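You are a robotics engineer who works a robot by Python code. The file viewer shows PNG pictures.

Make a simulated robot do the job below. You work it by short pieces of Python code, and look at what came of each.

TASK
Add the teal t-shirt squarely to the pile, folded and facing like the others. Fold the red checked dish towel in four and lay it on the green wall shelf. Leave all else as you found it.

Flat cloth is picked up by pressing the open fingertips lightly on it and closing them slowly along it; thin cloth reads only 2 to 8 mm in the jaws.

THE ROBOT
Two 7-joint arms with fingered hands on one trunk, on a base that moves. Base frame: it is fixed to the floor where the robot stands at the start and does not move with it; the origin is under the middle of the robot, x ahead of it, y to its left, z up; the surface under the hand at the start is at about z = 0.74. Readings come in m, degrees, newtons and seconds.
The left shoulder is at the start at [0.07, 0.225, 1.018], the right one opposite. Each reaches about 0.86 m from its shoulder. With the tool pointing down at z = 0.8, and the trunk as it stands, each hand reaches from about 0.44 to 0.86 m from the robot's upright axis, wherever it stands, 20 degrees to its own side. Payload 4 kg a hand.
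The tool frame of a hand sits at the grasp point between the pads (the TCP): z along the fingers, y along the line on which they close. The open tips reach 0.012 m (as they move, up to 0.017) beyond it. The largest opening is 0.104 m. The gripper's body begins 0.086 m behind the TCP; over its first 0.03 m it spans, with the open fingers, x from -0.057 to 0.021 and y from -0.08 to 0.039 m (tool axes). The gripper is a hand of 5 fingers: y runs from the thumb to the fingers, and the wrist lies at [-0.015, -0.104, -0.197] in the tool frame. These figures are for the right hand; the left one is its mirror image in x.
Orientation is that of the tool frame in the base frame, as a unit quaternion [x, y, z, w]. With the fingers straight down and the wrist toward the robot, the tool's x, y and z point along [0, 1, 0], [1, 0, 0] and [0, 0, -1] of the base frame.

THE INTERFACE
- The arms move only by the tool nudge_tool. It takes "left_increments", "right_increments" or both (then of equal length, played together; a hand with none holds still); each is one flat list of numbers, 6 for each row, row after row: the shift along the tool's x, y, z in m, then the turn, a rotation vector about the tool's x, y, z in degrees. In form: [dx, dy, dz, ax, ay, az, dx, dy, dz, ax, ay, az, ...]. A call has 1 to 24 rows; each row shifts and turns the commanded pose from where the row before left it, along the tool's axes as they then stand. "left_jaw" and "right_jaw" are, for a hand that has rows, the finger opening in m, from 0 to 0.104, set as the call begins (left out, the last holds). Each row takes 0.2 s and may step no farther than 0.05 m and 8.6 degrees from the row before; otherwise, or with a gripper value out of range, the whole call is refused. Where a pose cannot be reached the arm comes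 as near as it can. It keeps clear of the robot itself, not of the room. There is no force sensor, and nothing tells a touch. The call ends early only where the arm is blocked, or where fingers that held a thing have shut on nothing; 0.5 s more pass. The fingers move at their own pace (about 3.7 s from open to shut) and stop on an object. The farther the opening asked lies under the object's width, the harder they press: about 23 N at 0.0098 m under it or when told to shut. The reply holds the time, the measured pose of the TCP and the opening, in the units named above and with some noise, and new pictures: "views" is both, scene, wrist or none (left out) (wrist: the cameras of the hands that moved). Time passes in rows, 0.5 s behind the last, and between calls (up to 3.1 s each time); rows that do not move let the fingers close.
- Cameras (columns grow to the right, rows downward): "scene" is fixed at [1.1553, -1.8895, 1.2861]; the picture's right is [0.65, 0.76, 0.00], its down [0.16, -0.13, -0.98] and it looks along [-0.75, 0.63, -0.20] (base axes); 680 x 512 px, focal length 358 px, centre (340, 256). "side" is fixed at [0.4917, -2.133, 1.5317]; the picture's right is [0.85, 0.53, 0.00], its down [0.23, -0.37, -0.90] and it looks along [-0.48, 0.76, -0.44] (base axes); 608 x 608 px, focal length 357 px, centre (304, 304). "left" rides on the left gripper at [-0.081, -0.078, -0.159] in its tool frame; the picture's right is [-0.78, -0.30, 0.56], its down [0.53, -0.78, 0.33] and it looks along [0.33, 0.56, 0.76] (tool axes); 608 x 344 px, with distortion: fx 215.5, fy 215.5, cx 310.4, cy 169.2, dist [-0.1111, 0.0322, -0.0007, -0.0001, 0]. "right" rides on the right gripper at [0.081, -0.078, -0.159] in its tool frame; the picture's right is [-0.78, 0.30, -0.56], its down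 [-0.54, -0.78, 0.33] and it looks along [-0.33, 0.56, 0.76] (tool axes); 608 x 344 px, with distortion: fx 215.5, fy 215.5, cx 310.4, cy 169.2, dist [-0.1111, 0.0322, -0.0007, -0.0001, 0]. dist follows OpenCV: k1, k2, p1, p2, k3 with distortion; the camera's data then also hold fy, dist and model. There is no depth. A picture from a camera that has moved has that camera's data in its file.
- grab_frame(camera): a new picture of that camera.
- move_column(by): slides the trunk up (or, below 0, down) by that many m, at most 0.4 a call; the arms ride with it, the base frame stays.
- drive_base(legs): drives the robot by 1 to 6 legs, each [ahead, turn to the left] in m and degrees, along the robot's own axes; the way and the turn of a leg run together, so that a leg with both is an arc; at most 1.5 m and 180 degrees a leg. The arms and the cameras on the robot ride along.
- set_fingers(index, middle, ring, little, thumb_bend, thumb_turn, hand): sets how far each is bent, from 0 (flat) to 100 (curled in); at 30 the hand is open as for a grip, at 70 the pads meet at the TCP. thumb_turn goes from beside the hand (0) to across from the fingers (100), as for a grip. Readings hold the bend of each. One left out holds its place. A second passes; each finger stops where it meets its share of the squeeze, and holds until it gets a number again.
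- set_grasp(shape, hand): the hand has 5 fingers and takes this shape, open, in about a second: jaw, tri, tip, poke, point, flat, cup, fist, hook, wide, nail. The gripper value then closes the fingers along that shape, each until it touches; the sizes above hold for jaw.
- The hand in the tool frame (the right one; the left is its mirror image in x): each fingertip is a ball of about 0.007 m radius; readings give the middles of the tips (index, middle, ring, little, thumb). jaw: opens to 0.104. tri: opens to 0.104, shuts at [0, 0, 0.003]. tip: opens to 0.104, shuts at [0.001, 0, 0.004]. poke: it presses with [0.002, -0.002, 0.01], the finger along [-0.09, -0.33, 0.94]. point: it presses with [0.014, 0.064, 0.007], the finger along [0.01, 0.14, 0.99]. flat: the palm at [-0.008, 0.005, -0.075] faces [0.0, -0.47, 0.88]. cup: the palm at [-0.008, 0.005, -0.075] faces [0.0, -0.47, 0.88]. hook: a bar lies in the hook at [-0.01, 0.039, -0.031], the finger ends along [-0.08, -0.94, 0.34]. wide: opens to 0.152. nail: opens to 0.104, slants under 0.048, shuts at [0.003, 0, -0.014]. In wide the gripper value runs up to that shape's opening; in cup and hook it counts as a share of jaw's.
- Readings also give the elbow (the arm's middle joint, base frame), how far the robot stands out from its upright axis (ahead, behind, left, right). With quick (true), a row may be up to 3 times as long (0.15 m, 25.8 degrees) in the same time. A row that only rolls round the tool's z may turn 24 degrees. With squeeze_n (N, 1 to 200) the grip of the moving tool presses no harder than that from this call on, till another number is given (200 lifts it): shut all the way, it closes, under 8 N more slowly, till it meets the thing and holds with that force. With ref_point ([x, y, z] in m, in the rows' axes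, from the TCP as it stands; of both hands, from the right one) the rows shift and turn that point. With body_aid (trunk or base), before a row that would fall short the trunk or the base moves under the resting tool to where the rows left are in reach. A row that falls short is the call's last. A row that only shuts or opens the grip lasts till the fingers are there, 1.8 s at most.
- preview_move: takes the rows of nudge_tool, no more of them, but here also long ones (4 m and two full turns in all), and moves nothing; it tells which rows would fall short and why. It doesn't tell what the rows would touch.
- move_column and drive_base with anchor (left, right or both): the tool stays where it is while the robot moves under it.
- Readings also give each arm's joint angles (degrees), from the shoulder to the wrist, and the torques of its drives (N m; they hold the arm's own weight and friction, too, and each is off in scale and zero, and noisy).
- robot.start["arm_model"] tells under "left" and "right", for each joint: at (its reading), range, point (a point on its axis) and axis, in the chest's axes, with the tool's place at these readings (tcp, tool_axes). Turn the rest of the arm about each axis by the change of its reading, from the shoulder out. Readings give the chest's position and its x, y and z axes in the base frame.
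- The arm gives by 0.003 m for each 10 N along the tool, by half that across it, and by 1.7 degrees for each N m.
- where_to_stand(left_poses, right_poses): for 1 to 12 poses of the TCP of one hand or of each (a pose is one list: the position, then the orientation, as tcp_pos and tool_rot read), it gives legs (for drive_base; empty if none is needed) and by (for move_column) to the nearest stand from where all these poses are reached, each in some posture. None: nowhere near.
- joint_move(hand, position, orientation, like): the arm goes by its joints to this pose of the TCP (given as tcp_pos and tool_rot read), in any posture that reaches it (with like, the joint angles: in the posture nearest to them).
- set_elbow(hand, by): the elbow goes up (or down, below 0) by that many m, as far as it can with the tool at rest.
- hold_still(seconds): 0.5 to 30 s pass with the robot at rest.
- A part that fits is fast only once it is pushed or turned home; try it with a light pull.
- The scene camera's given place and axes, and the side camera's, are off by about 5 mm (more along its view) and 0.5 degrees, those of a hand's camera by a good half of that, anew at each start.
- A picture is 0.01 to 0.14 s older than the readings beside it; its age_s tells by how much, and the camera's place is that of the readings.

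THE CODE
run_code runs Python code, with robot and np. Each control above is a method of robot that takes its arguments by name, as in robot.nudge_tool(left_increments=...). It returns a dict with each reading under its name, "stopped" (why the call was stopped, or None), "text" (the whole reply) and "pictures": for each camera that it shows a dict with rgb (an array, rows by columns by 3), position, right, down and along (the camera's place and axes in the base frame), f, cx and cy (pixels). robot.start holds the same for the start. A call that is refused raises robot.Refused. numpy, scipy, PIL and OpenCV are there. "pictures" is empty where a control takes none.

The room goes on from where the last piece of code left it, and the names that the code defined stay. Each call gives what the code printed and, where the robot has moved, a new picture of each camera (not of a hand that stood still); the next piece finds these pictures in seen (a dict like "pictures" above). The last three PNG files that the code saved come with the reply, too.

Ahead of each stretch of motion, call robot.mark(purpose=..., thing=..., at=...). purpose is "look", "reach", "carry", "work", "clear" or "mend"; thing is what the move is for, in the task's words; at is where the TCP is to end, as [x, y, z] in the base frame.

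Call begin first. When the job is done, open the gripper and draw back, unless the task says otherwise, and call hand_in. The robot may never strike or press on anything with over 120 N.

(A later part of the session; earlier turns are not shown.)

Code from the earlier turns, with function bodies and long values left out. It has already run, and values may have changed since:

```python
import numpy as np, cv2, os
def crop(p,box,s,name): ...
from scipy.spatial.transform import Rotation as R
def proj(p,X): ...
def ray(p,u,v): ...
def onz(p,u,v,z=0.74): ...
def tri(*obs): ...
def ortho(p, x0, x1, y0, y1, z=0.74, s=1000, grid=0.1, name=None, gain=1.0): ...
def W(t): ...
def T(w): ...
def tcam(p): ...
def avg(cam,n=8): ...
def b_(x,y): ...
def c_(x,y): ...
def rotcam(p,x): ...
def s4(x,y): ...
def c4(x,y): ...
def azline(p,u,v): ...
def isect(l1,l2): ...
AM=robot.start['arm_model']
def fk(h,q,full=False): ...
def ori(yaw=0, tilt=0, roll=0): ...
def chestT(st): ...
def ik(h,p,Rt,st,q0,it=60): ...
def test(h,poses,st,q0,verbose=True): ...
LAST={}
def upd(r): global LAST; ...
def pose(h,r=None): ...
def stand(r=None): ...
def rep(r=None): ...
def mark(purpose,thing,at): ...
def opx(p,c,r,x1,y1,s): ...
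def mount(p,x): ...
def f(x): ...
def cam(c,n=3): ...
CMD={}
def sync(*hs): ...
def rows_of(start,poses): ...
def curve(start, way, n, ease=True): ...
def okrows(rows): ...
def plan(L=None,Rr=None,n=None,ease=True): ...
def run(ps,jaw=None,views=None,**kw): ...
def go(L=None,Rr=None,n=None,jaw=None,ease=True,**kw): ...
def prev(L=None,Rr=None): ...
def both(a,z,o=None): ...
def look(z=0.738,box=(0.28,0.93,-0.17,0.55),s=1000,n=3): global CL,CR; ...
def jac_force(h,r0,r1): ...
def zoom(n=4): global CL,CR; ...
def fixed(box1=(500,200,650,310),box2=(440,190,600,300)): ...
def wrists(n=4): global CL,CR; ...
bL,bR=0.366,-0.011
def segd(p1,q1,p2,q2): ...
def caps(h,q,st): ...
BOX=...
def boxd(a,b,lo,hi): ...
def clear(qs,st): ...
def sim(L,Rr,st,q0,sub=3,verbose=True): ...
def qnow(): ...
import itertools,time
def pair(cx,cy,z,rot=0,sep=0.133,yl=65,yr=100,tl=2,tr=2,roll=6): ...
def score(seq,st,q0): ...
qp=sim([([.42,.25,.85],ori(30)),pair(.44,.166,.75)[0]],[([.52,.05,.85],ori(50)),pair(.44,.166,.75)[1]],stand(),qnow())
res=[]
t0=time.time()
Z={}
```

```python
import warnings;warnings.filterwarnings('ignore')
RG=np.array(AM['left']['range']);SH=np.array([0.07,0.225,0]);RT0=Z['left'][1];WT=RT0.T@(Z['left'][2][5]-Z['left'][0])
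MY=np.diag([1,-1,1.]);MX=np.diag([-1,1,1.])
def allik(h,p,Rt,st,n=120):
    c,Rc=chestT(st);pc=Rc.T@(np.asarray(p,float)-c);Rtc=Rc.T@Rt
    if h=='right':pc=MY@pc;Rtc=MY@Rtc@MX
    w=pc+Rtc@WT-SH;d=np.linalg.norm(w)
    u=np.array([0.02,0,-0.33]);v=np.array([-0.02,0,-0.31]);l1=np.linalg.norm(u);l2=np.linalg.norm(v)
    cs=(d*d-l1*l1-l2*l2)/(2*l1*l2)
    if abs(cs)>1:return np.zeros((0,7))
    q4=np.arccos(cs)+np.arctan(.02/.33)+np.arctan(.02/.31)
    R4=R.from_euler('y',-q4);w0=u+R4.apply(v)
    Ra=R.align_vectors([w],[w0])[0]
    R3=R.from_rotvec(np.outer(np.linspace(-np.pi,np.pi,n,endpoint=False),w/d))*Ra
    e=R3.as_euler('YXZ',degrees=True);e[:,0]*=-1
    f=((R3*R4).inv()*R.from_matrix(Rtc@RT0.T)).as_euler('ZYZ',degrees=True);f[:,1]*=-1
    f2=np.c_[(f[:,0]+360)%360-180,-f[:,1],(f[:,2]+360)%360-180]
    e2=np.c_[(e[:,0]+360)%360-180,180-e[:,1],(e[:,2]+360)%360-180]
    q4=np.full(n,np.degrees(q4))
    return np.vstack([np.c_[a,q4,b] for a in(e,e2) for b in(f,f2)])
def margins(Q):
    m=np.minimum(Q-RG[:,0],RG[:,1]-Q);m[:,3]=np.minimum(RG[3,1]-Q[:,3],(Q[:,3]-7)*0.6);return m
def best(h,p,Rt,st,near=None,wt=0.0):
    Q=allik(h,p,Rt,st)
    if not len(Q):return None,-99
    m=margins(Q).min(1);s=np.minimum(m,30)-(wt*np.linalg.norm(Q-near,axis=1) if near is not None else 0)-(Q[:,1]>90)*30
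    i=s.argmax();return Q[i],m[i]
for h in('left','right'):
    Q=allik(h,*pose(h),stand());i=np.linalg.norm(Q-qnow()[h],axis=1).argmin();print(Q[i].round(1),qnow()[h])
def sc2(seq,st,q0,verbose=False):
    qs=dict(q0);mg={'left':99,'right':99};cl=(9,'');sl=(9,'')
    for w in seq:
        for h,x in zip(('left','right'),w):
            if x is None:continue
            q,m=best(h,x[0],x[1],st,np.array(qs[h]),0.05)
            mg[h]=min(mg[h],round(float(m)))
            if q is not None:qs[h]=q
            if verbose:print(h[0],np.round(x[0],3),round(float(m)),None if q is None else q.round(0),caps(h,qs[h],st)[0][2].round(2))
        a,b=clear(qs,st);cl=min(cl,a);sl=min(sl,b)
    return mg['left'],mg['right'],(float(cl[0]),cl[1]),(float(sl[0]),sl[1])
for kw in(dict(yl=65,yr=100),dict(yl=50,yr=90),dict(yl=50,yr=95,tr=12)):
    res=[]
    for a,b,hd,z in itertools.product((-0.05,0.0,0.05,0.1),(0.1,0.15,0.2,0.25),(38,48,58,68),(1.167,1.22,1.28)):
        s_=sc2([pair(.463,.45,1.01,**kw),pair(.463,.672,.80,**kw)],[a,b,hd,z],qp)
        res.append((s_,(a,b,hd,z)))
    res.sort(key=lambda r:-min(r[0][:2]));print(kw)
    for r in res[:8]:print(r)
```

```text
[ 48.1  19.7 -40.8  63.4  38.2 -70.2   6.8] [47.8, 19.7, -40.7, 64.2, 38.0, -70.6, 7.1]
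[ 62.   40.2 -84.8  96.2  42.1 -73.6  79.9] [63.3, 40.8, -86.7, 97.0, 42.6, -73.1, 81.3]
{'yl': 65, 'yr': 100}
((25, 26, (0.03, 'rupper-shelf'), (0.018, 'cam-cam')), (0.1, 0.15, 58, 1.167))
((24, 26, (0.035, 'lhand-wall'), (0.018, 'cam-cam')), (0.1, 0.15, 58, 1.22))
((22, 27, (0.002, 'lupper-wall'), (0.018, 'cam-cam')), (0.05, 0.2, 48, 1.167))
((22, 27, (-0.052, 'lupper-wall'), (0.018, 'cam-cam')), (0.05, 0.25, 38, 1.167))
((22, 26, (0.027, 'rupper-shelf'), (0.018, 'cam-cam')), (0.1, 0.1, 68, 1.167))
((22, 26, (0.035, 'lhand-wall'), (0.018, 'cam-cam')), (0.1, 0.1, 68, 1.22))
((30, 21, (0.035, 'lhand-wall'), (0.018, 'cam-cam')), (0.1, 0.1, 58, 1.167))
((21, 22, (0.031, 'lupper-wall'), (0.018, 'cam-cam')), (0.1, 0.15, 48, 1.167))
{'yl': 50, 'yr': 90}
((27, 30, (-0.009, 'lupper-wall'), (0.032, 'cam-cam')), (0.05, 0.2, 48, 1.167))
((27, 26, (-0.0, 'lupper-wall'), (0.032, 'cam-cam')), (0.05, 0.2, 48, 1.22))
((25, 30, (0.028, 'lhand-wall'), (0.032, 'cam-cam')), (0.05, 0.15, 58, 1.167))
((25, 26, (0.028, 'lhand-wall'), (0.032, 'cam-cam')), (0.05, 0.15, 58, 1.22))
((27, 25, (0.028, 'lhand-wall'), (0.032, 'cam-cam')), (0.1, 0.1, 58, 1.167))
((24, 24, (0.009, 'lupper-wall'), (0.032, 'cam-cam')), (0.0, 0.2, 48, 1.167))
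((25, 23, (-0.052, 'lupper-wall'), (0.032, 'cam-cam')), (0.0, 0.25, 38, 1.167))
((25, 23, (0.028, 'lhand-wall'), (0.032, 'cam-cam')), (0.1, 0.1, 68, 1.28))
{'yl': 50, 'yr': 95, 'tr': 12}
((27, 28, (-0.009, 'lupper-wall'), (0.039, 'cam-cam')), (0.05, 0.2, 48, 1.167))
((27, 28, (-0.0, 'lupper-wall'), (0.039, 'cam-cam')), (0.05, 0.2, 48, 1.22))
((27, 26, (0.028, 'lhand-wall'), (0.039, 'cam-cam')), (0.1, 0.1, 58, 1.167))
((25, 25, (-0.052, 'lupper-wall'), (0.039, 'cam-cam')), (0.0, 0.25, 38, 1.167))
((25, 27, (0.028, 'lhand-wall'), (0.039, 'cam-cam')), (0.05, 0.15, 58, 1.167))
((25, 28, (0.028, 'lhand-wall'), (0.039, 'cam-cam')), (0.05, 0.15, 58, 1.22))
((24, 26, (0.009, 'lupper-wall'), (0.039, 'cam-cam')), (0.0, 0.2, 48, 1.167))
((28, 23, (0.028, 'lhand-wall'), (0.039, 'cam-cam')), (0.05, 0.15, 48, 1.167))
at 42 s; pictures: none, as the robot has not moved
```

```python
def ranges(h,w,st,thr=6):
    Q=allik(h,w[0],w[1],st,n=36)
    if not len(Q):print(h,'out of reach');return
    m=margins(Q).min(1)
    for q,mm in zip(Q,m):
        if mm>thr and q[1]<90:print('   ',h[0],int(mm),q.round(0),caps(h,q,st)[0][2].round(2))
kw=dict(yl=55,yr=98)
st=stand();st2=[0.07,0.15,56,1.167]
for nm,w,s_ in(('pick',pair(.44,.166,.75,**kw),st),('touch',pair(.463,.45,1.01,**kw),st2),('end',pair(.463,.672,.80,**kw),st2)):
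    print(nm);ranges('left',w[0],s_);ranges('right',w[1],s_)
```

```text
[  67.   14. -106.  101. -149.   98.  -44.] [0.2  0.38 1.03]
    l 21 [  74.   11. -114.  101. -142.   94.  -37.] [0.22 0.37 1.07]
    l 24 [  80.    7. -122.  101. -136.   88.  -31.] [0.23 0.36 1.1 ]
    l 17 [  87.    3. -129.  101. -130.   83.  -26.] [0.25 0.34 1.13]
    l 10 [  92.   -2. -136.  101. -125.   76.  -21.] [0.25 0.31 1.16]
    r 8 [ 44. -14.   9.  49.  23. -89. -76.] [ 0.27 -0.05  0.95]
    r 12 [ 44. -10.  -0.  49.  32. -87. -72.] [ 0.27 -0.07  0.95]
    r 16 [ 44.  -6.  -9.  49.  41. -84. -69.] [ 0.28 -0.09  0.94]
    r 20 [ 45.  -2. -19.  49.  49. -81. -66.] [ 0.29 -0.1   0.95]
    r 24 [ 46.   1. -28.  49.  58. -78. -63.] [ 0.3  -0.12  0.95]
    r 25 [ 49.   5. -37.  49.  66. -74. -61.] [ 0.31 -0.13  0.96]
    r 25 [ 51.   8. -46.  49.  75. -70. -60.] [ 0.33 -0.14  0.97]
    r 25 [ 54.  10. -56.  49.  84. -66. -59.] [ 0.34 -0.15  0.99]
    r 25 [ 58.  12. -66.  49.  93. -62. -59.] [ 0.35 -0.16  1.  ]
    r 25 [ 62.  13. -76.  49. 102. -57. -59.] [ 0.36 -0.16  1.02]
    r 25 [ 66.  14. -86.  49. 112. -53. -61.] [ 0.37 -0.16  1.04]
    r 25 [ 70.  14. -96.  49. 123. -50. -63.] [ 0.37 -0.16  1.05]
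    r 25 [  74.   13. -106.   49.  134.  -46.  -67.] [ 0.38 -0.16  1.07]
    r 17 [  78.   12. -116.   49.  146.  -44.  -71.] [ 0.38 -0.15  1.09]
    r 6 [  44.  -14.    9.   49. -157.   89.  104.] [ 0.27 -0.05  0.95]
    r 12 [  44.  -10.   -0.   49. -148.   87.  108.] [ 0.27 -0.07  0.95]
    r 16 [  44.   -6.   -9.   49. -139.   84.  111.] [ 0.28 -0.09  0.94]
    r 20 [  45.   -2.  -19.   49. -131.   81.  114.] [ 0.29 -0.1   0.95]
    r 24 [  46.    1.  -28.   49. -122.   78.  117.] [ 0.3  -0.12  0.95]
    r 25 [  49.    5.  -37.   49. -114.   74.  119.] [ 0.31 -0.13  0.96]
    r 25 [  51.    8.  -46.   49. -105.   70.  120.] [ 0.33 -0.14  0.97]
    r 25 [ 54.  10. -56.  49. -96.  66. 121.] [ 0.34 -0.15  0.99]
    r 25 [ 58.  12. -66.  49. -87.  62. 121.] [ 0.35 -0.16  1.  ]
    r 25 [ 62.  13. -76.  49. -78.  57. 121.] [ 0.36 -0.16  1.02]
    r 25 [ 66.  14. -86.  49. -68.  53. 119.] [ 0.37 -0.16  1.04]
    r 25 [ 70.  14. -96.  49. -57.  50. 117.] [ 0.37 -0.16  1.05]
    r 25 [  74.   13. -106.   49.  -46.   46.  113.] [ 0.38 -0.16  1.07]
    r 25 [  78.   12. -116.   49.  -34.   44.  109.] [ 0.38 -0.15  1.09]
    r 20 [  81.   10. -126.   49.  -20.   42.  103.] [ 0.38 -0.14  1.11]
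    r 11 [  84.    7. -136.   49.   -7.   41.   97.] [ 0.38 -0.12  1.12]
touch
    l 8 [ 149.  -15. -129.  113.   90.  -37.  125.] [0.1  0.42 1.43]
    l 6 [  81.    3.  -77.  113.   46. -108.   97.] [0.11 0.6  1.12]
    l 13 [  89.    5.  -83.  113.   52. -102.  103.] [0.1  0.61 1.16]
    l 20 [ 97.   5. -90. 113.  58. -95. 108.] [0.1  0.61 1.21]
    l 27 [105.   5. -96. 113.  63. -87. 112.] [0.09 0.6  1.25]
    l 26 [ 113.    3. -103.  113.   68.  -79.  116.] [0.09 0.59 1.29]
    l 24 [ 121.    1. -109.  113.   72.  -71.  119.] [0.09 0.56 1.33]
    l 21 [ 129.   -2. -115.  113.   77.  -63.  121.] [0.09 0.54 1.37]
    l 17 [ 136.   -5. -120.  113.   81.  -55.  123.] [0.09 0.5  1.39]
    l 13 [ 143.  -10. -125.  113.   85.  -46.  125.] [0.1  0.46 1.42]
    l 8 [ 149.  -15. -129.  113.  -90.   37.  -55.] [0.1  0.42 1.43]
    l 6 [  81.    3.  -77.  113. -134.  108.  -83.] [0.11 0.6  1.12]
    l 13 [  89.    5.  -83.  113. -128.  102.  -77.] [0.1  0.61 1.16]
    l 20 [  97.    5.  -90.  113. -122.   95.  -72.] [0.1  0.61 1.21]
    l 27 [ 105.    5.  -96.  113. -117.   87.  -68.] [0.09 0.6  1.25]
    l 26 [ 113.    3. -103.  113. -112.   79.  -64.] [0.09 0.59 1.29]
    l 24 [ 121.    1. -109.  113. -108.   71.  -61.] [0.09 0.56 1.33]
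    l 21 [ 129.   -2. -115.  113. -103.   63.  -59.] [0.09 0.54 1.37]
    l 17 [ 136.   -5. -120.  113.  -99.   55.  -57.] [0.09 0.5  1.39]
    l 13 [ 143.  -10. -125.  113.  -95.   46.  -55.] [0.1  0.46 1.42]
    r 6 [  39.   28.   -4.  113.   62. -108.   -5.] [0.53 0.16 0.95]
    r 14 [  40.   36.  -10.  113.   68. -100.   -1.] [0.56 0.13 0.97]
    r 22 [ 43.  44. -18. 113.  73. -92.   2.] [0.58 0.11 1.  ]
    r 30 [ 47.  51. -27. 113.  78. -84.   4.] [0.6  0.08 1.04]
    r 31 [ 55.  58. -39. 113.  83. -76.   5.] [0.61 0.06 1.07]
    r 31 [ 67.  63. -56. 113.  88. -67.   6.] [0.62 0.05 1.11]
    r 31 [ 85.  67. -78. 113.  94. -59.   5.] [0.62 0.04 1.16]
    r 31 [ 105.   67. -102.  113.  100.  -50.    4.] [0.62 0.04 1.2 ]
    r 22 [ 123.   63. -124.  113.  107.  -42.    2.] [0.61 0.04 1.25]
    r 6 [ 135.   58. -141.  113.  116.  -34.   -4.] [0.6  0.05 1.29]
end
    l 11 [ 26. -11. -17.  85. -10. -75.  20.] [0.07 0.43 0.89]
    l 17 [ 28.  -5. -24.  85.  -4. -76.  27.] [0.05 0.46 0.89]
    l 23 [ 31.   1. -32.  85.   1. -76.  34.] [0.03 0.49 0.89]
    l 29 [ 35.   6. -39.  85.   7. -75.  41.] [0.02 0.51 0.91]
    l 33 [ 40.  11. -48.  85.  12. -74.  48.] [0.01 0.54 0.92]
    l 37 [ 45.  15. -56.  85.  17. -72.  55.] [-0.    0.57  0.95]
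    l 41 [ 51.  18. -66.  85.  22. -70.  62.] [-0.01  0.59  0.97]
    l 43 [ 58.  20. -75.  85.  27. -67.  69.] [-0.01  0.61  1.  ]
    l 44 [ 65.  21. -85.  85.  31. -64.  76.] [-0.    0.63  1.03]
    l 44 [ 72.  21. -95.  85.  35. -60.  83.] [0.   0.64 1.07]
    l 41 [  79.   20. -105.   85.   39.  -56.   89.] [0.02 0.64 1.1 ]
    l 31 [  85.   18. -115.   85.   42.  -51.   96.] [0.03 0.64 1.13]
    l 22 [  91.   15. -124.   85.   45.  -47.  102.] [0.05 0.64 1.16]
    l 14 [  96.   11. -133.   85.   47.  -42.  109.] [0.07 0.63 1.19]
    l 10 [  58.   20.  -75.   85. -153.   67. -111.] [-0.01  0.61  1.  ]
    l 14 [  65.   21.  -85.   85. -149.   64. -104.] [-0.    0.63  1.03]
    l 19 [  72.   21.  -95.   85. -145.   60.  -97.] [0.   0.64 1.07]
    l 22 [  79.   20. -105.   85. -141.   56.  -91.] [0.02 0.64 1.1 ]
    l 25 [  85.   18. -115.   85. -138.   51.  -84.] [0.03 0.64 1.13]
    l 22 [  91.   15. -124.   85. -135.   47.  -78.] [0.05 0.64 1.16]
    l 14 [  96.   11. -133.   85. -133.   42.  -71.] [0.07 0.63 1.19]
    r 6 [ 50. -16.  27.  54.   3. -77. -53.] [0.37 0.34 0.97]
    r 10 [ 48. -12.  18.  54.  11. -76. -48.] [0.38 0.33 0.96]
    r 14 [ 47.  -8.   9.  54.  19. -75. -44.] [0.4  0.32 0.96]
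    r 19 [ 46.  -4.  -0.  54.  26. -73. -39.] [0.42 0.3  0.95]
    r 23 [ 47.   1.  -9.  54.  34. -71. -35.] [0.44 0.29 0.96]
    r 27 [ 48.   5. -18.  54.  42. -68. -31.] [0.46 0.28 0.96]
    r 28 [ 50.   9. -27.  54.  49. -65. -27.] [0.48 0.27 0.97]
    r 28 [ 52.  13. -37.  54.  56. -61. -24.] [0.49 0.27 0.98]
    r 28 [ 55.  16. -47.  54.  64. -57. -21.] [0.51 0.26 0.99]
    r 28 [ 59.  19. -57.  54.  71. -53. -19.] [0.53 0.26 1.01]
    r 28 [ 63.  21. -67.  54.  79. -48. -18.] [0.54 0.26 1.03]
    r 28 [ 67.  22. -78.  54.  88. -44. -17.] [0.55 0.26 1.05]
    r 28 [ 72.  23. -88.  54.  97. -39. -17.] [0.55 0.27 1.07]
    r 28 [ 77.  22. -99.  54. 107. -34. -19.] [0.55 0.27 1.09]
    r 28 [  81.   21. -110.   54.  118.  -30.  -22.] [0.55 0.28 1.11]
    r 26 [  85.   19. -120.   54.  132.  -26.  -28.] [0.55 0.29 1.13]
    r 15 [  89.   17. -130.   54.  149.  -23.  -37.] [0.54 0.3  1.15]
    r 10 [  46.   -4.   -0.   54. -154.   73.  141.] [0.42 0.3  0.95]
    r 18 [  47.    1.   -9.   54. -146.   71.  145.] [0.44 0.29 0.96]
    r 22 [  48.    5.  -18.   54. -138.   68.  149.] [0.46 0.28 0.96]
    r 19 [  50.    9.  -27.   54. -131.   65.  153.] [0.48 0.27 0.97]
    r 16 [  52.   13.  -37.   54. -124.   61.  156.] [0.49 0.27 0.98]
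    r 13 [  55.   16.  -47.   54. -116.   57.  159.] [0.51 0.26 0.99]
    r 11 [  59.   19.  -57.   54. -109.   53.  161.] [0.53 0.26 1.01]
    r 9 [  63.   21.  -67.   54. -101.   48.  162.] [0.54 0.26 1.03]
    r 9 [ 67.  22. -78.  54. -92.  44. 163.] [0.55 0.26 1.05]
    r 9 [ 72.  23. -88.  54. -83.  39. 163.] [0.55 0.27 1.07]
    r 10 [ 77.  22. -99.  54. -73.  34. 161.] [0.55 0.27 1.09]
    r 14 [  81.   21. -110.   54.  -62.   30.  158.] [0.55 0.28 1.11]
    r 19 [  85.   19. -120.   54.  -48.   26.  152.] [0.55 0.29 1.13]
    r 16 [  89.   17. -130.   54.  -31.   23.  143.] [0.54 0.3  1.15]
    r 6 [  92.   14. -140.   54.  -12.   22.  132.] [0.53 0.31 1.17]
at 42 s; pictures: none, as the robot has not moved
```

```python
mark('clear','teal t-shirt',[0.46,0.32,0.85])
w0=[both(.508+.002*(i+1),.766+.0006*i*i,ori(0,-12)) for i in range(5)]
wl=[([.515,bL,.815],ori(2,-8)),([.46,.32,.85],ori(14,-2,-1))]
wr=[([.52,bR,.815],ori(4,-8)),([.52,.01,.85],ori(26,-2,1))]
ps={'left':[s[0] for s in w0]+curve(w0[-1][0],wl,6),'right':[s[1] for s in w0]+curve(w0[-1][1],wr,6)}
print([okrows(rows_of(CMD[h],ps[h])) for h in ps])
run(ps,jaw=0.046);rep()
look(z=0.748,box=(0.28,0.65,-0.12,0.45),s=1300);wrists();fixed()
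print(sorted(os.listdir('pics'))[-8:])
```

```text
[np.True_, np.True_]
t 44.4 stopped None stand [-0.07   0.001 17.     1.167]
left [0.4598 0.3203 0.8507] yaw,roll,tilt [14.  -0.8 -1.8] w 0.0466 elb [0.09 0.43 0.94] q [39.7, 25.9, -38.9, 98.3, 24.9, -83.9, 36.4] tq [14.32, 0.96, 8.33, 3.37, -0.67, 0.61, 0.12]
right [0.5196 0.0093 0.8508] yaw,roll,tilt [26.   1.  -2.2] w 0.0462 elb [ 0.35 -0.34  1.09] q [70.8, 47.3, -86.0, 106.0, 45.7, -62.4, 59.2] tq [14.5, 1.99, 6.71, -0.08, -0.43, 0.52, 0.09]
['243_side.json', '243_side.png', '244_side.json', '244_side.png', '245_side.json', '245_side.png', '246_side.json', '246_side.png']
at 44 s; pictures: scene, right, left, side, a.png, b.png, c.png
```

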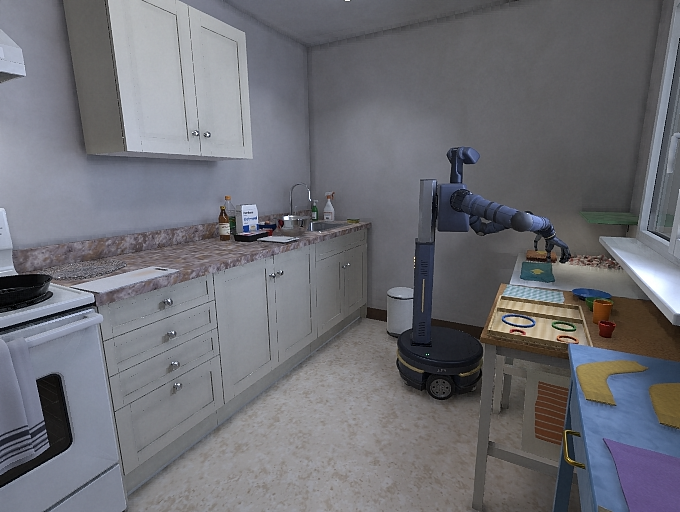

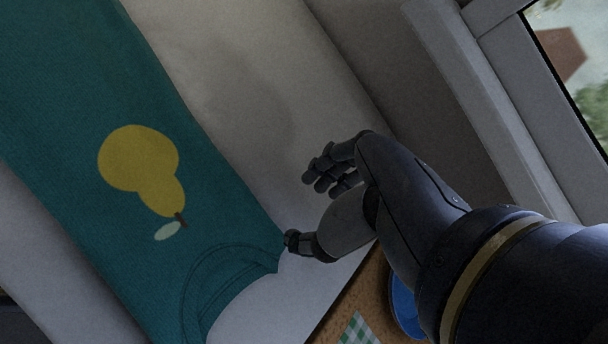

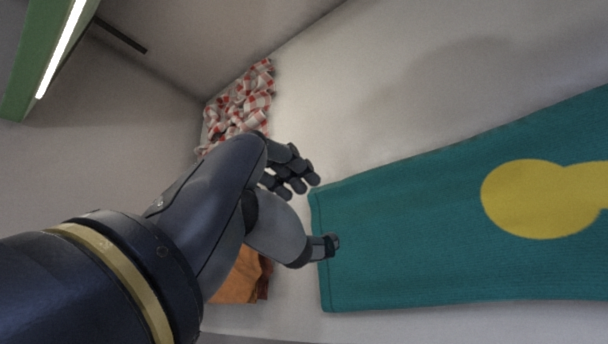

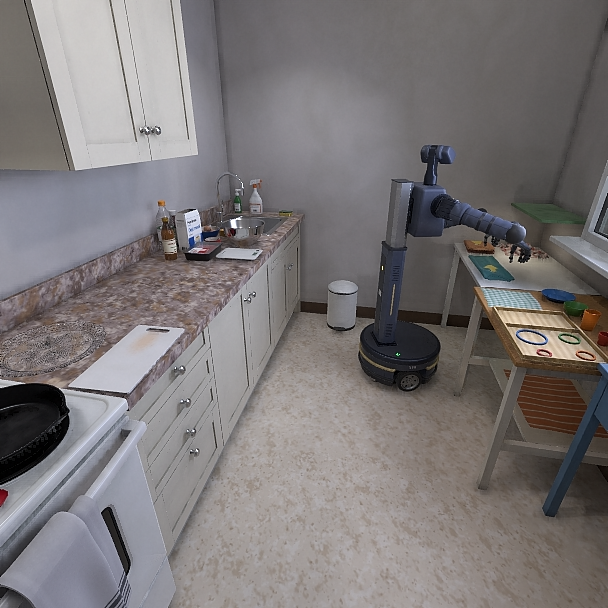

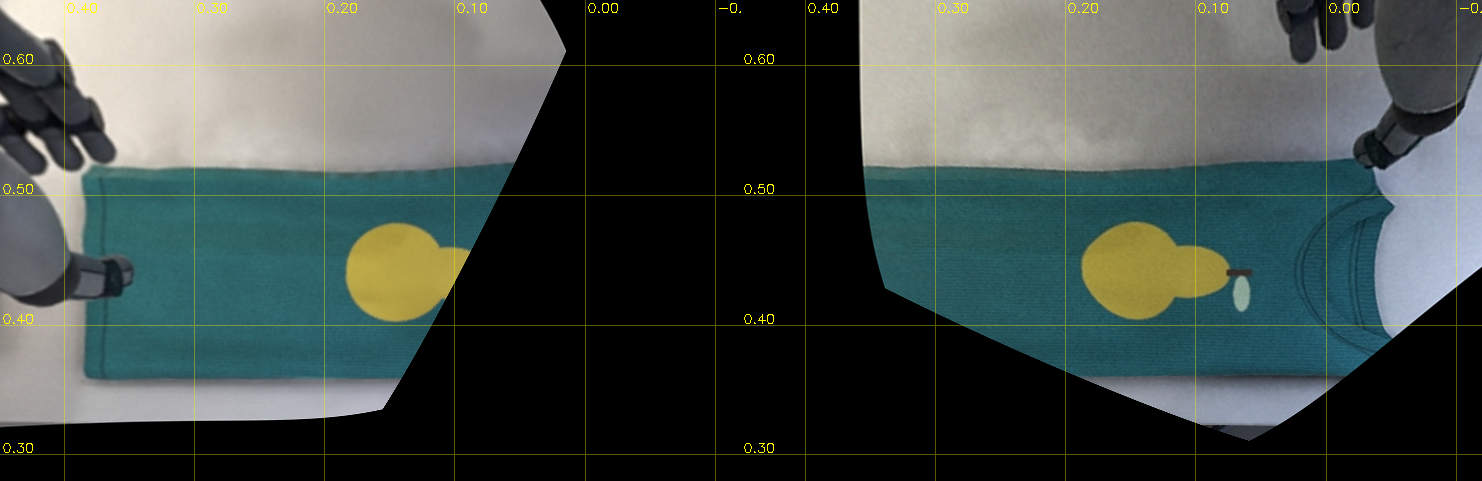

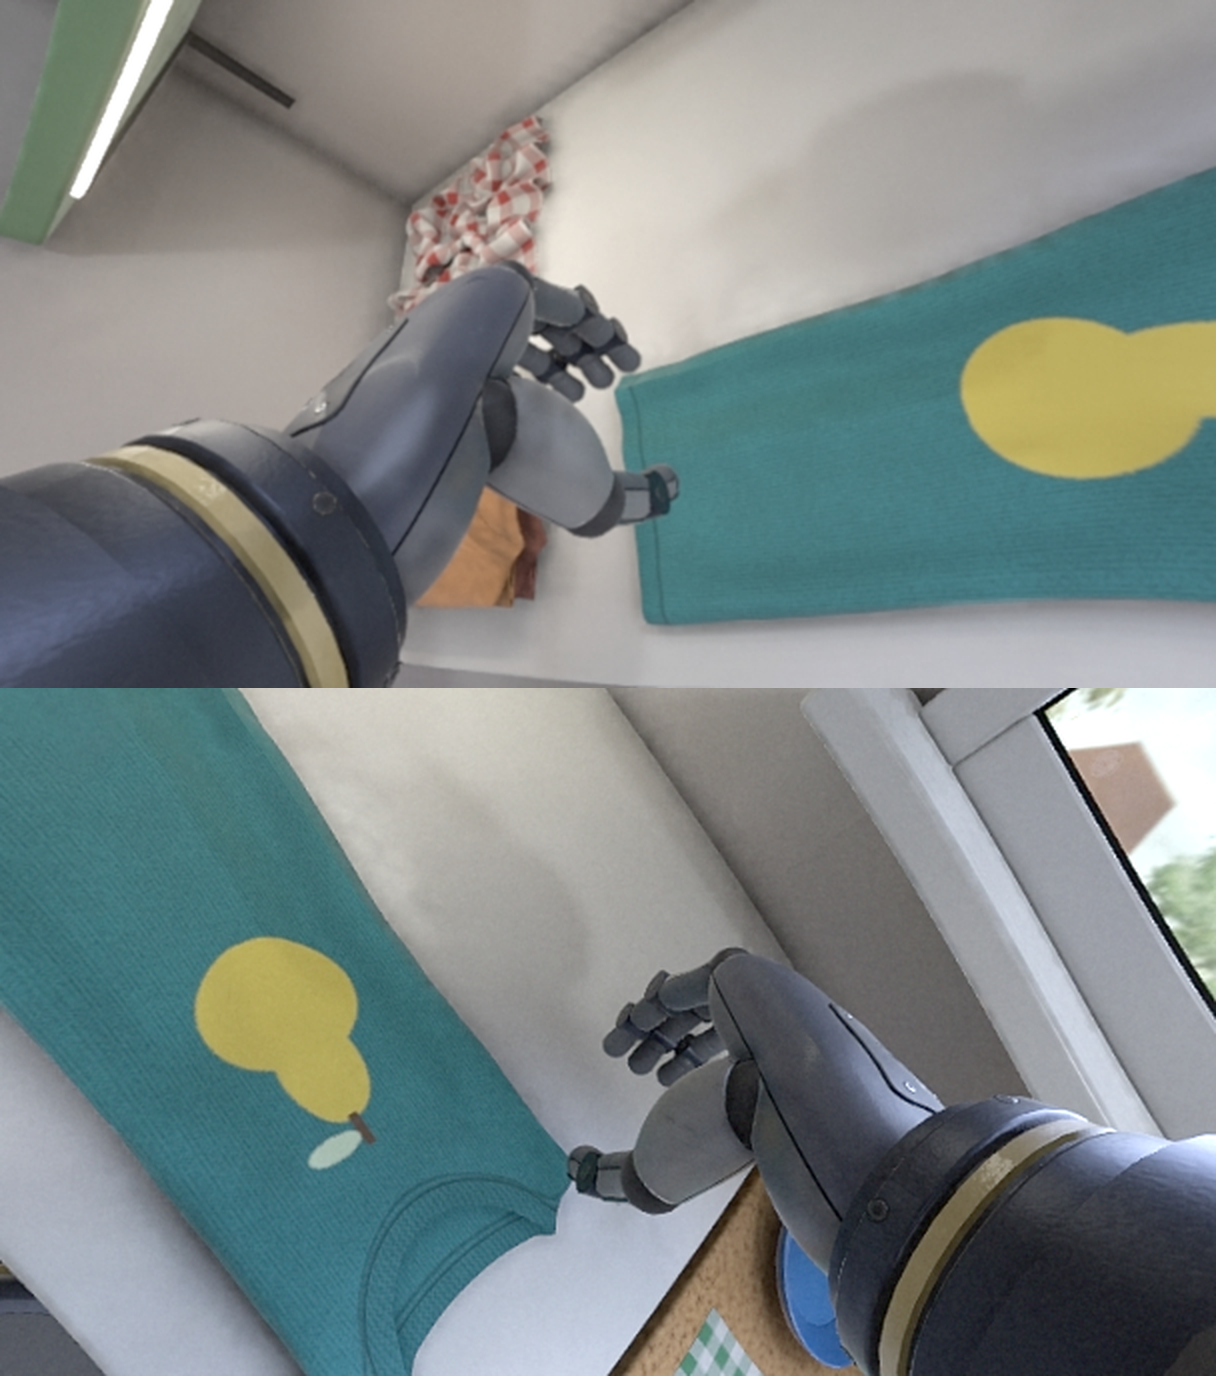

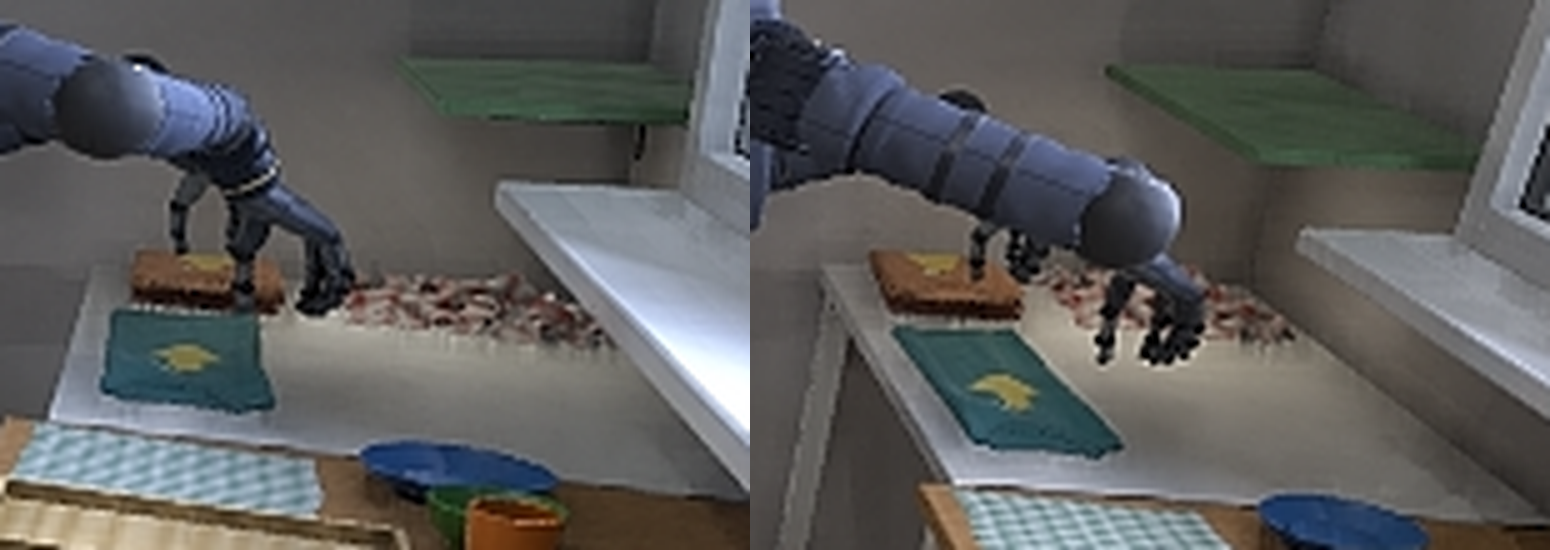

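```python
kw=dict(yl=60,yr=98,sep=0.119,roll=9,tl=2.5,tr=2.5)
CX=0.4435;CY=0.170
pk=pair(CX,CY,.753,**kw);pre=pair(CX,CY,.785,**kw)
mid=(([.40,.22,.83],ori(42,1,-6)),([.515,.11,.83],ori(72,1,6)))
h0=pair(.44,.13,.87,rot=-8,**kw);h1=pair(.435,.05,1.01,rot=-28,**kw)
seq=[mid,pre,pk,h0,h1]
print(sc2(seq,stand(),qnow(),True))
prev([s[0] for s in seq],[s[1] for s in seq])
st2=[0.056,0.168,53,1.167]
print(sc2([pair(.465,.465,1.0,**kw),pair(.465,.56,.90,**kw),pair(.465,.672,.80,**kw)],st2,qp,True))
```

```text
l [0.4  0.22 0.83] 31 [  85.   25. -111.  111.   40.  -84.  124.] [0.19 0.44 1.13]
r [0.515 0.11  0.83 ] 45 [ 63.  32. -74.  81.  81. -51. -12.] [ 0.36 -0.27  1.04]
l [0.384 0.17  0.785] 20 [  80.   10. -115.  103.   44.  -95.  150.] [0.23 0.37 1.1 ]
r [0.503 0.17  0.785] 26 [ 61.  13. -68.  51.  96. -65. -55.] [ 0.36 -0.16  1.02]
l [0.384 0.17  0.753] 22 [  76.   10. -116.   99.   40.  -93.  150.] [0.22 0.37 1.08]
r [0.503 0.17  0.753] 23 [ 60.  11. -68.  45.  97. -63. -60.] [ 0.35 -0.15  1.01]
l [0.381 0.138 0.87 ] 23 [  95.    7. -115.  111.   55.  -92.  148.] [0.24 0.36 1.19]
r [0.499 0.122 0.87 ] 41 [ 65.  28. -67.  75.  95. -65. -34.] [ 0.37 -0.25  1.05]
l [0.382 0.078 1.01 ] 29 [ 114.    7. -105.  115.   69.  -85.  128.] [0.22 0.35 1.3 ]
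r [0.488 0.022 1.01 ] 43 [ 72.  49. -60. 101.  93. -69.  -3.] [ 0.34 -0.36  1.11]
(20, 23, (0.076, 'lwrist-table'), (0.026, 'cam-cam'))
every row is in reach
l [0.406 0.465 1.   ] 27 [106.   4. -99. 112.  62. -87. 121.] [0.11 0.62 1.25]
r [0.524 0.465 1.   ] 36 [ 80.  62. -74. 108.  96. -59.   1.] [0.61 0.05 1.14]
l [0.406 0.56  0.9  ] 36 [  96.   13. -111.  106.   48.  -73.  116.] [0.07 0.65 1.19]
r [0.524 0.56  0.9  ] 49 [ 73.  45. -79.  89.  89. -50.  -3.] [0.6  0.14 1.1 ]
l [0.406 0.672 0.8  ] 32 [  85.   18. -115.   87.   39.  -56.  106.] [0.04 0.66 1.13]
r [0.524 0.672 0.8  ] 26 [ 66.  20. -75.  51.  92. -46. -23.] [0.53 0.27 1.04]
(27, 26, (0.029, 'rupper-shelf'), (0.026, 'cam-cam'))
at 44 s; pictures: scene, side
```

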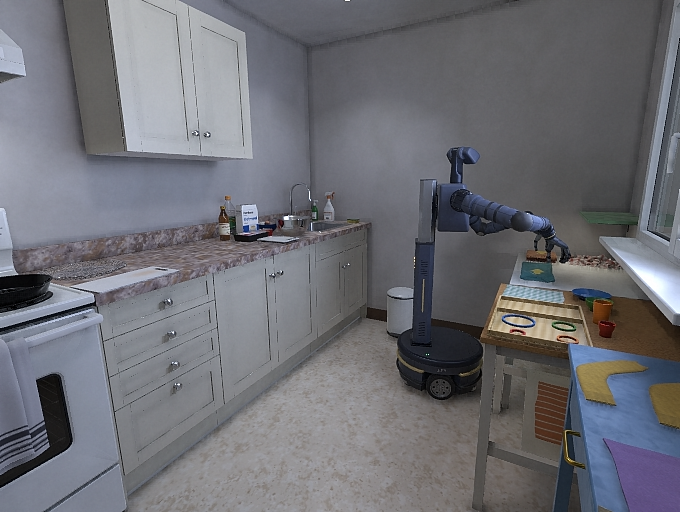

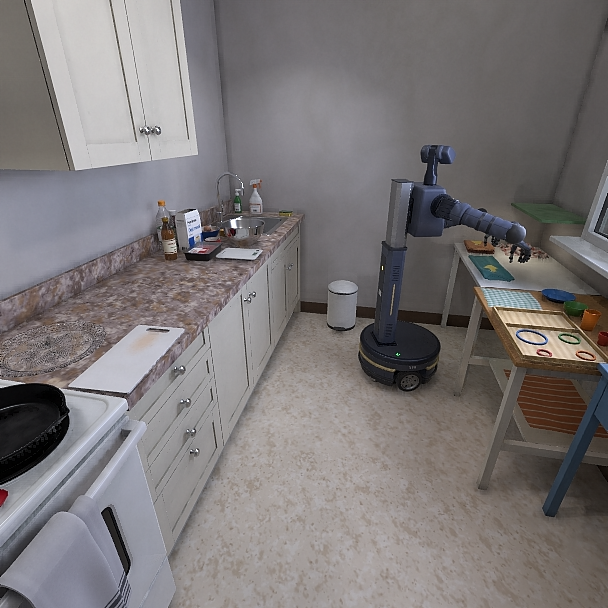

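```python
mark('reach','teal t-shirt',pre[0][0])
pre=pair(CX,CY,.78,**kw)
go([mid[0],pre[0]],[mid[1],pre[1]],n=12);rep();print(clear(qnow(),stand()))
look(z=0.748,box=(0.28,0.65,-0.12,0.45),s=1300);wrists()
```

```text
t 47.3 stopped None stand [-0.07   0.001 17.     1.167]
left [0.3839 0.17   0.7805] yaw,roll,tilt [59.8 -9.2  2.6] w 0.0466 elb [0.06 0.29 0.87] q [22.9, 4.0, -53.1, 102.8, -20.6, -107.4, 89.9] tq [9.76, -2.42, 4.02, 4.72, -1.12, 0.33, 0.07]
right [0.5026 0.1701 0.7803] yaw,roll,tilt [98.   9.1  2.6] w 0.0462 elb [ 0.37 -0.17  1.03] q [65.4, 15.1, -78.8, 51.9, 106.7, -59.2, -55.4] tq [19.5, 0.33, 5.05, 0.99, 0.55, 0.3, 0.15]
((np.float64(0.091), 'rfore-shelf'), (np.float64(0.026), 'cam-cam'))
at 47 s; pictures: scene, right, left, side, a.png, b.png
```

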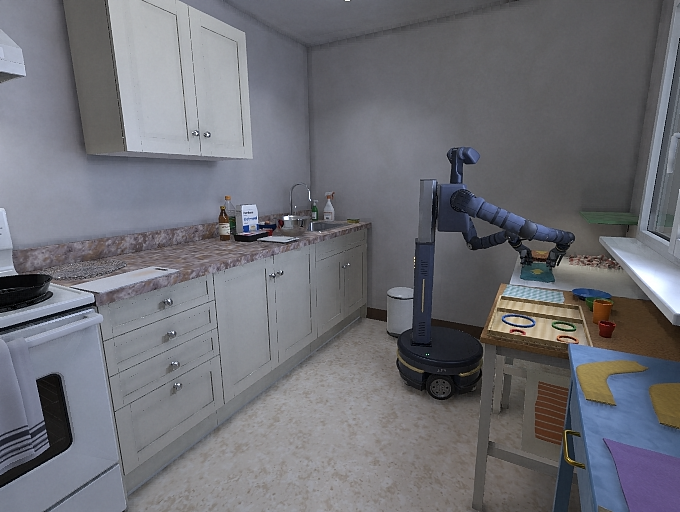

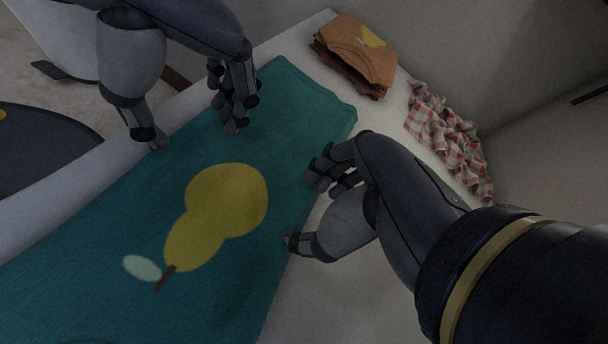

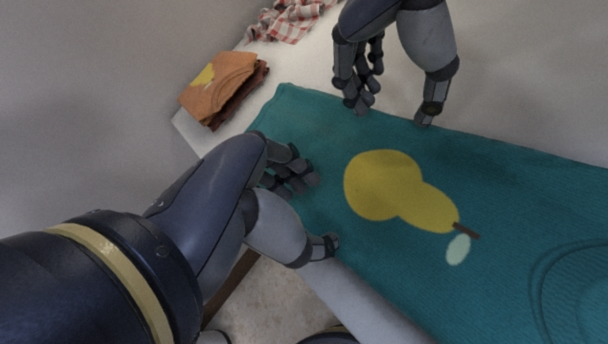

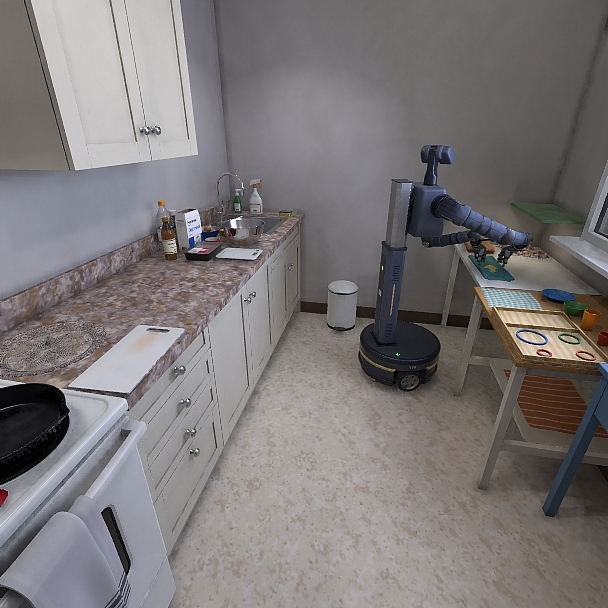

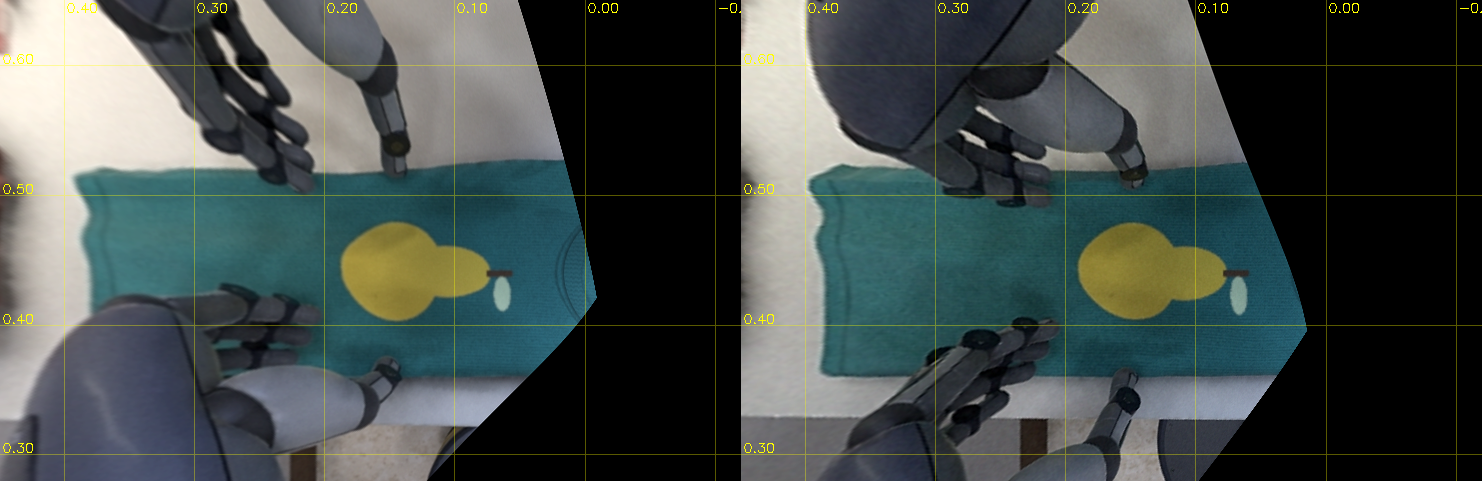

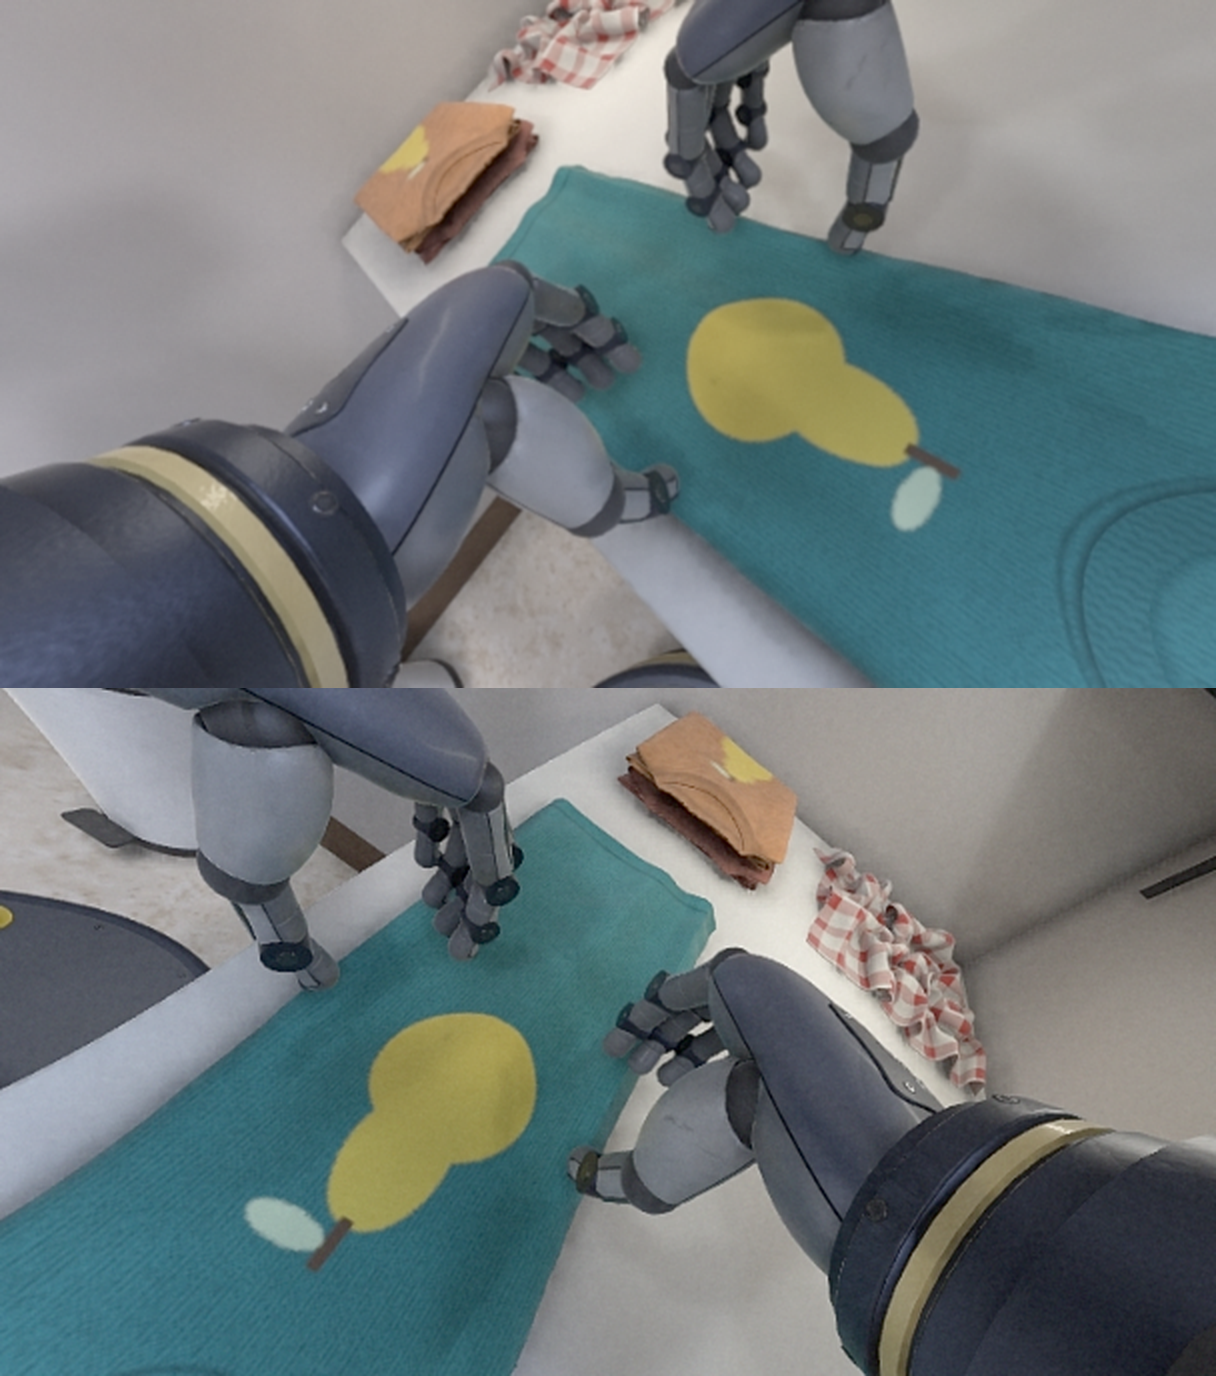

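```python
pk=pair(CX-0.001,CY,.751,**kw)
mark('reach','teal t-shirt',pk[0][0])
go([pk[0]],[pk[1]],n=4);rep()
mark('work','teal t-shirt',pk[0][0])
run({'left':[pk[0]]*10,'right':[pk[1]]*10},jaw=0.0);rep()
print(LAST['left_fingertips'],LAST['right_fingertips'])
wrists()
```

```text
t 48.5 stopped None stand [-0.07   0.001 17.     1.167]
left [0.3829 0.1695 0.756 ] yaw,roll,tilt [59.7 -9.3  2.6] w 0.0462 elb [0.05 0.29 0.86] q [21.0, 4.4, -53.5, 100.0, -21.4, -103.3, 91.7] tq [6.48, -2.06, 2.44, 2.73, 0.05, 0.05, -0.03]
right [0.5022 0.17   0.7555] yaw,roll,tilt [97.8  8.8  2.5] w 0.0462 elb [ 0.36 -0.16  1.02] q [63.1, 13.0, -78.0, 47.4, 106.3, -58.5, -59.0] tq [16.05, 0.07, 2.52, 0.17, 0.13, 0.11, 0.05]
t 52.8 stopped None stand [-0.07   0.001 17.     1.167]
left [0.3833 0.1692 0.7563] yaw,roll,tilt [59.7 -9.3  2.7] w 0.0 elb [0.05 0.29 0.86] q [21.1, 4.3, -53.6, 99.9, -21.5, -103.4, 91.7] tq [6.33, -1.7, 2.63, 2.67, 0.07, -0.19, 0.02]
right [0.5016 0.1708 0.7563] yaw,roll,tilt [97.8  8.8  2.7] w 0.0 elb [ 0.36 -0.16  1.02] q [63.1, 13.1, -77.9, 47.6, 106.4, -58.4, -58.9] tq [15.76, 1.12, 2.53, -0.44, -0.14, 0.24, -0.06]
[[-0.006, 0.0036, 0.0042], [0.0097, 0.005, 0.0026], [0.028, 0.001, 0.0], [0.0432, 0.0012, -0.0116], [-0.0014, -0.0111, 0.0037]] [[0.0052, 0.0039, 0.0036], [-0.0091, 0.0044, 0.0052], [-0.0275, -0.0001, -0.0001], [-0.0421, 0.0023, -0.012], [0.0004, -0.0124, 0.0038]]
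at 53 s; pictures: scene, right, left, side, b.png
```

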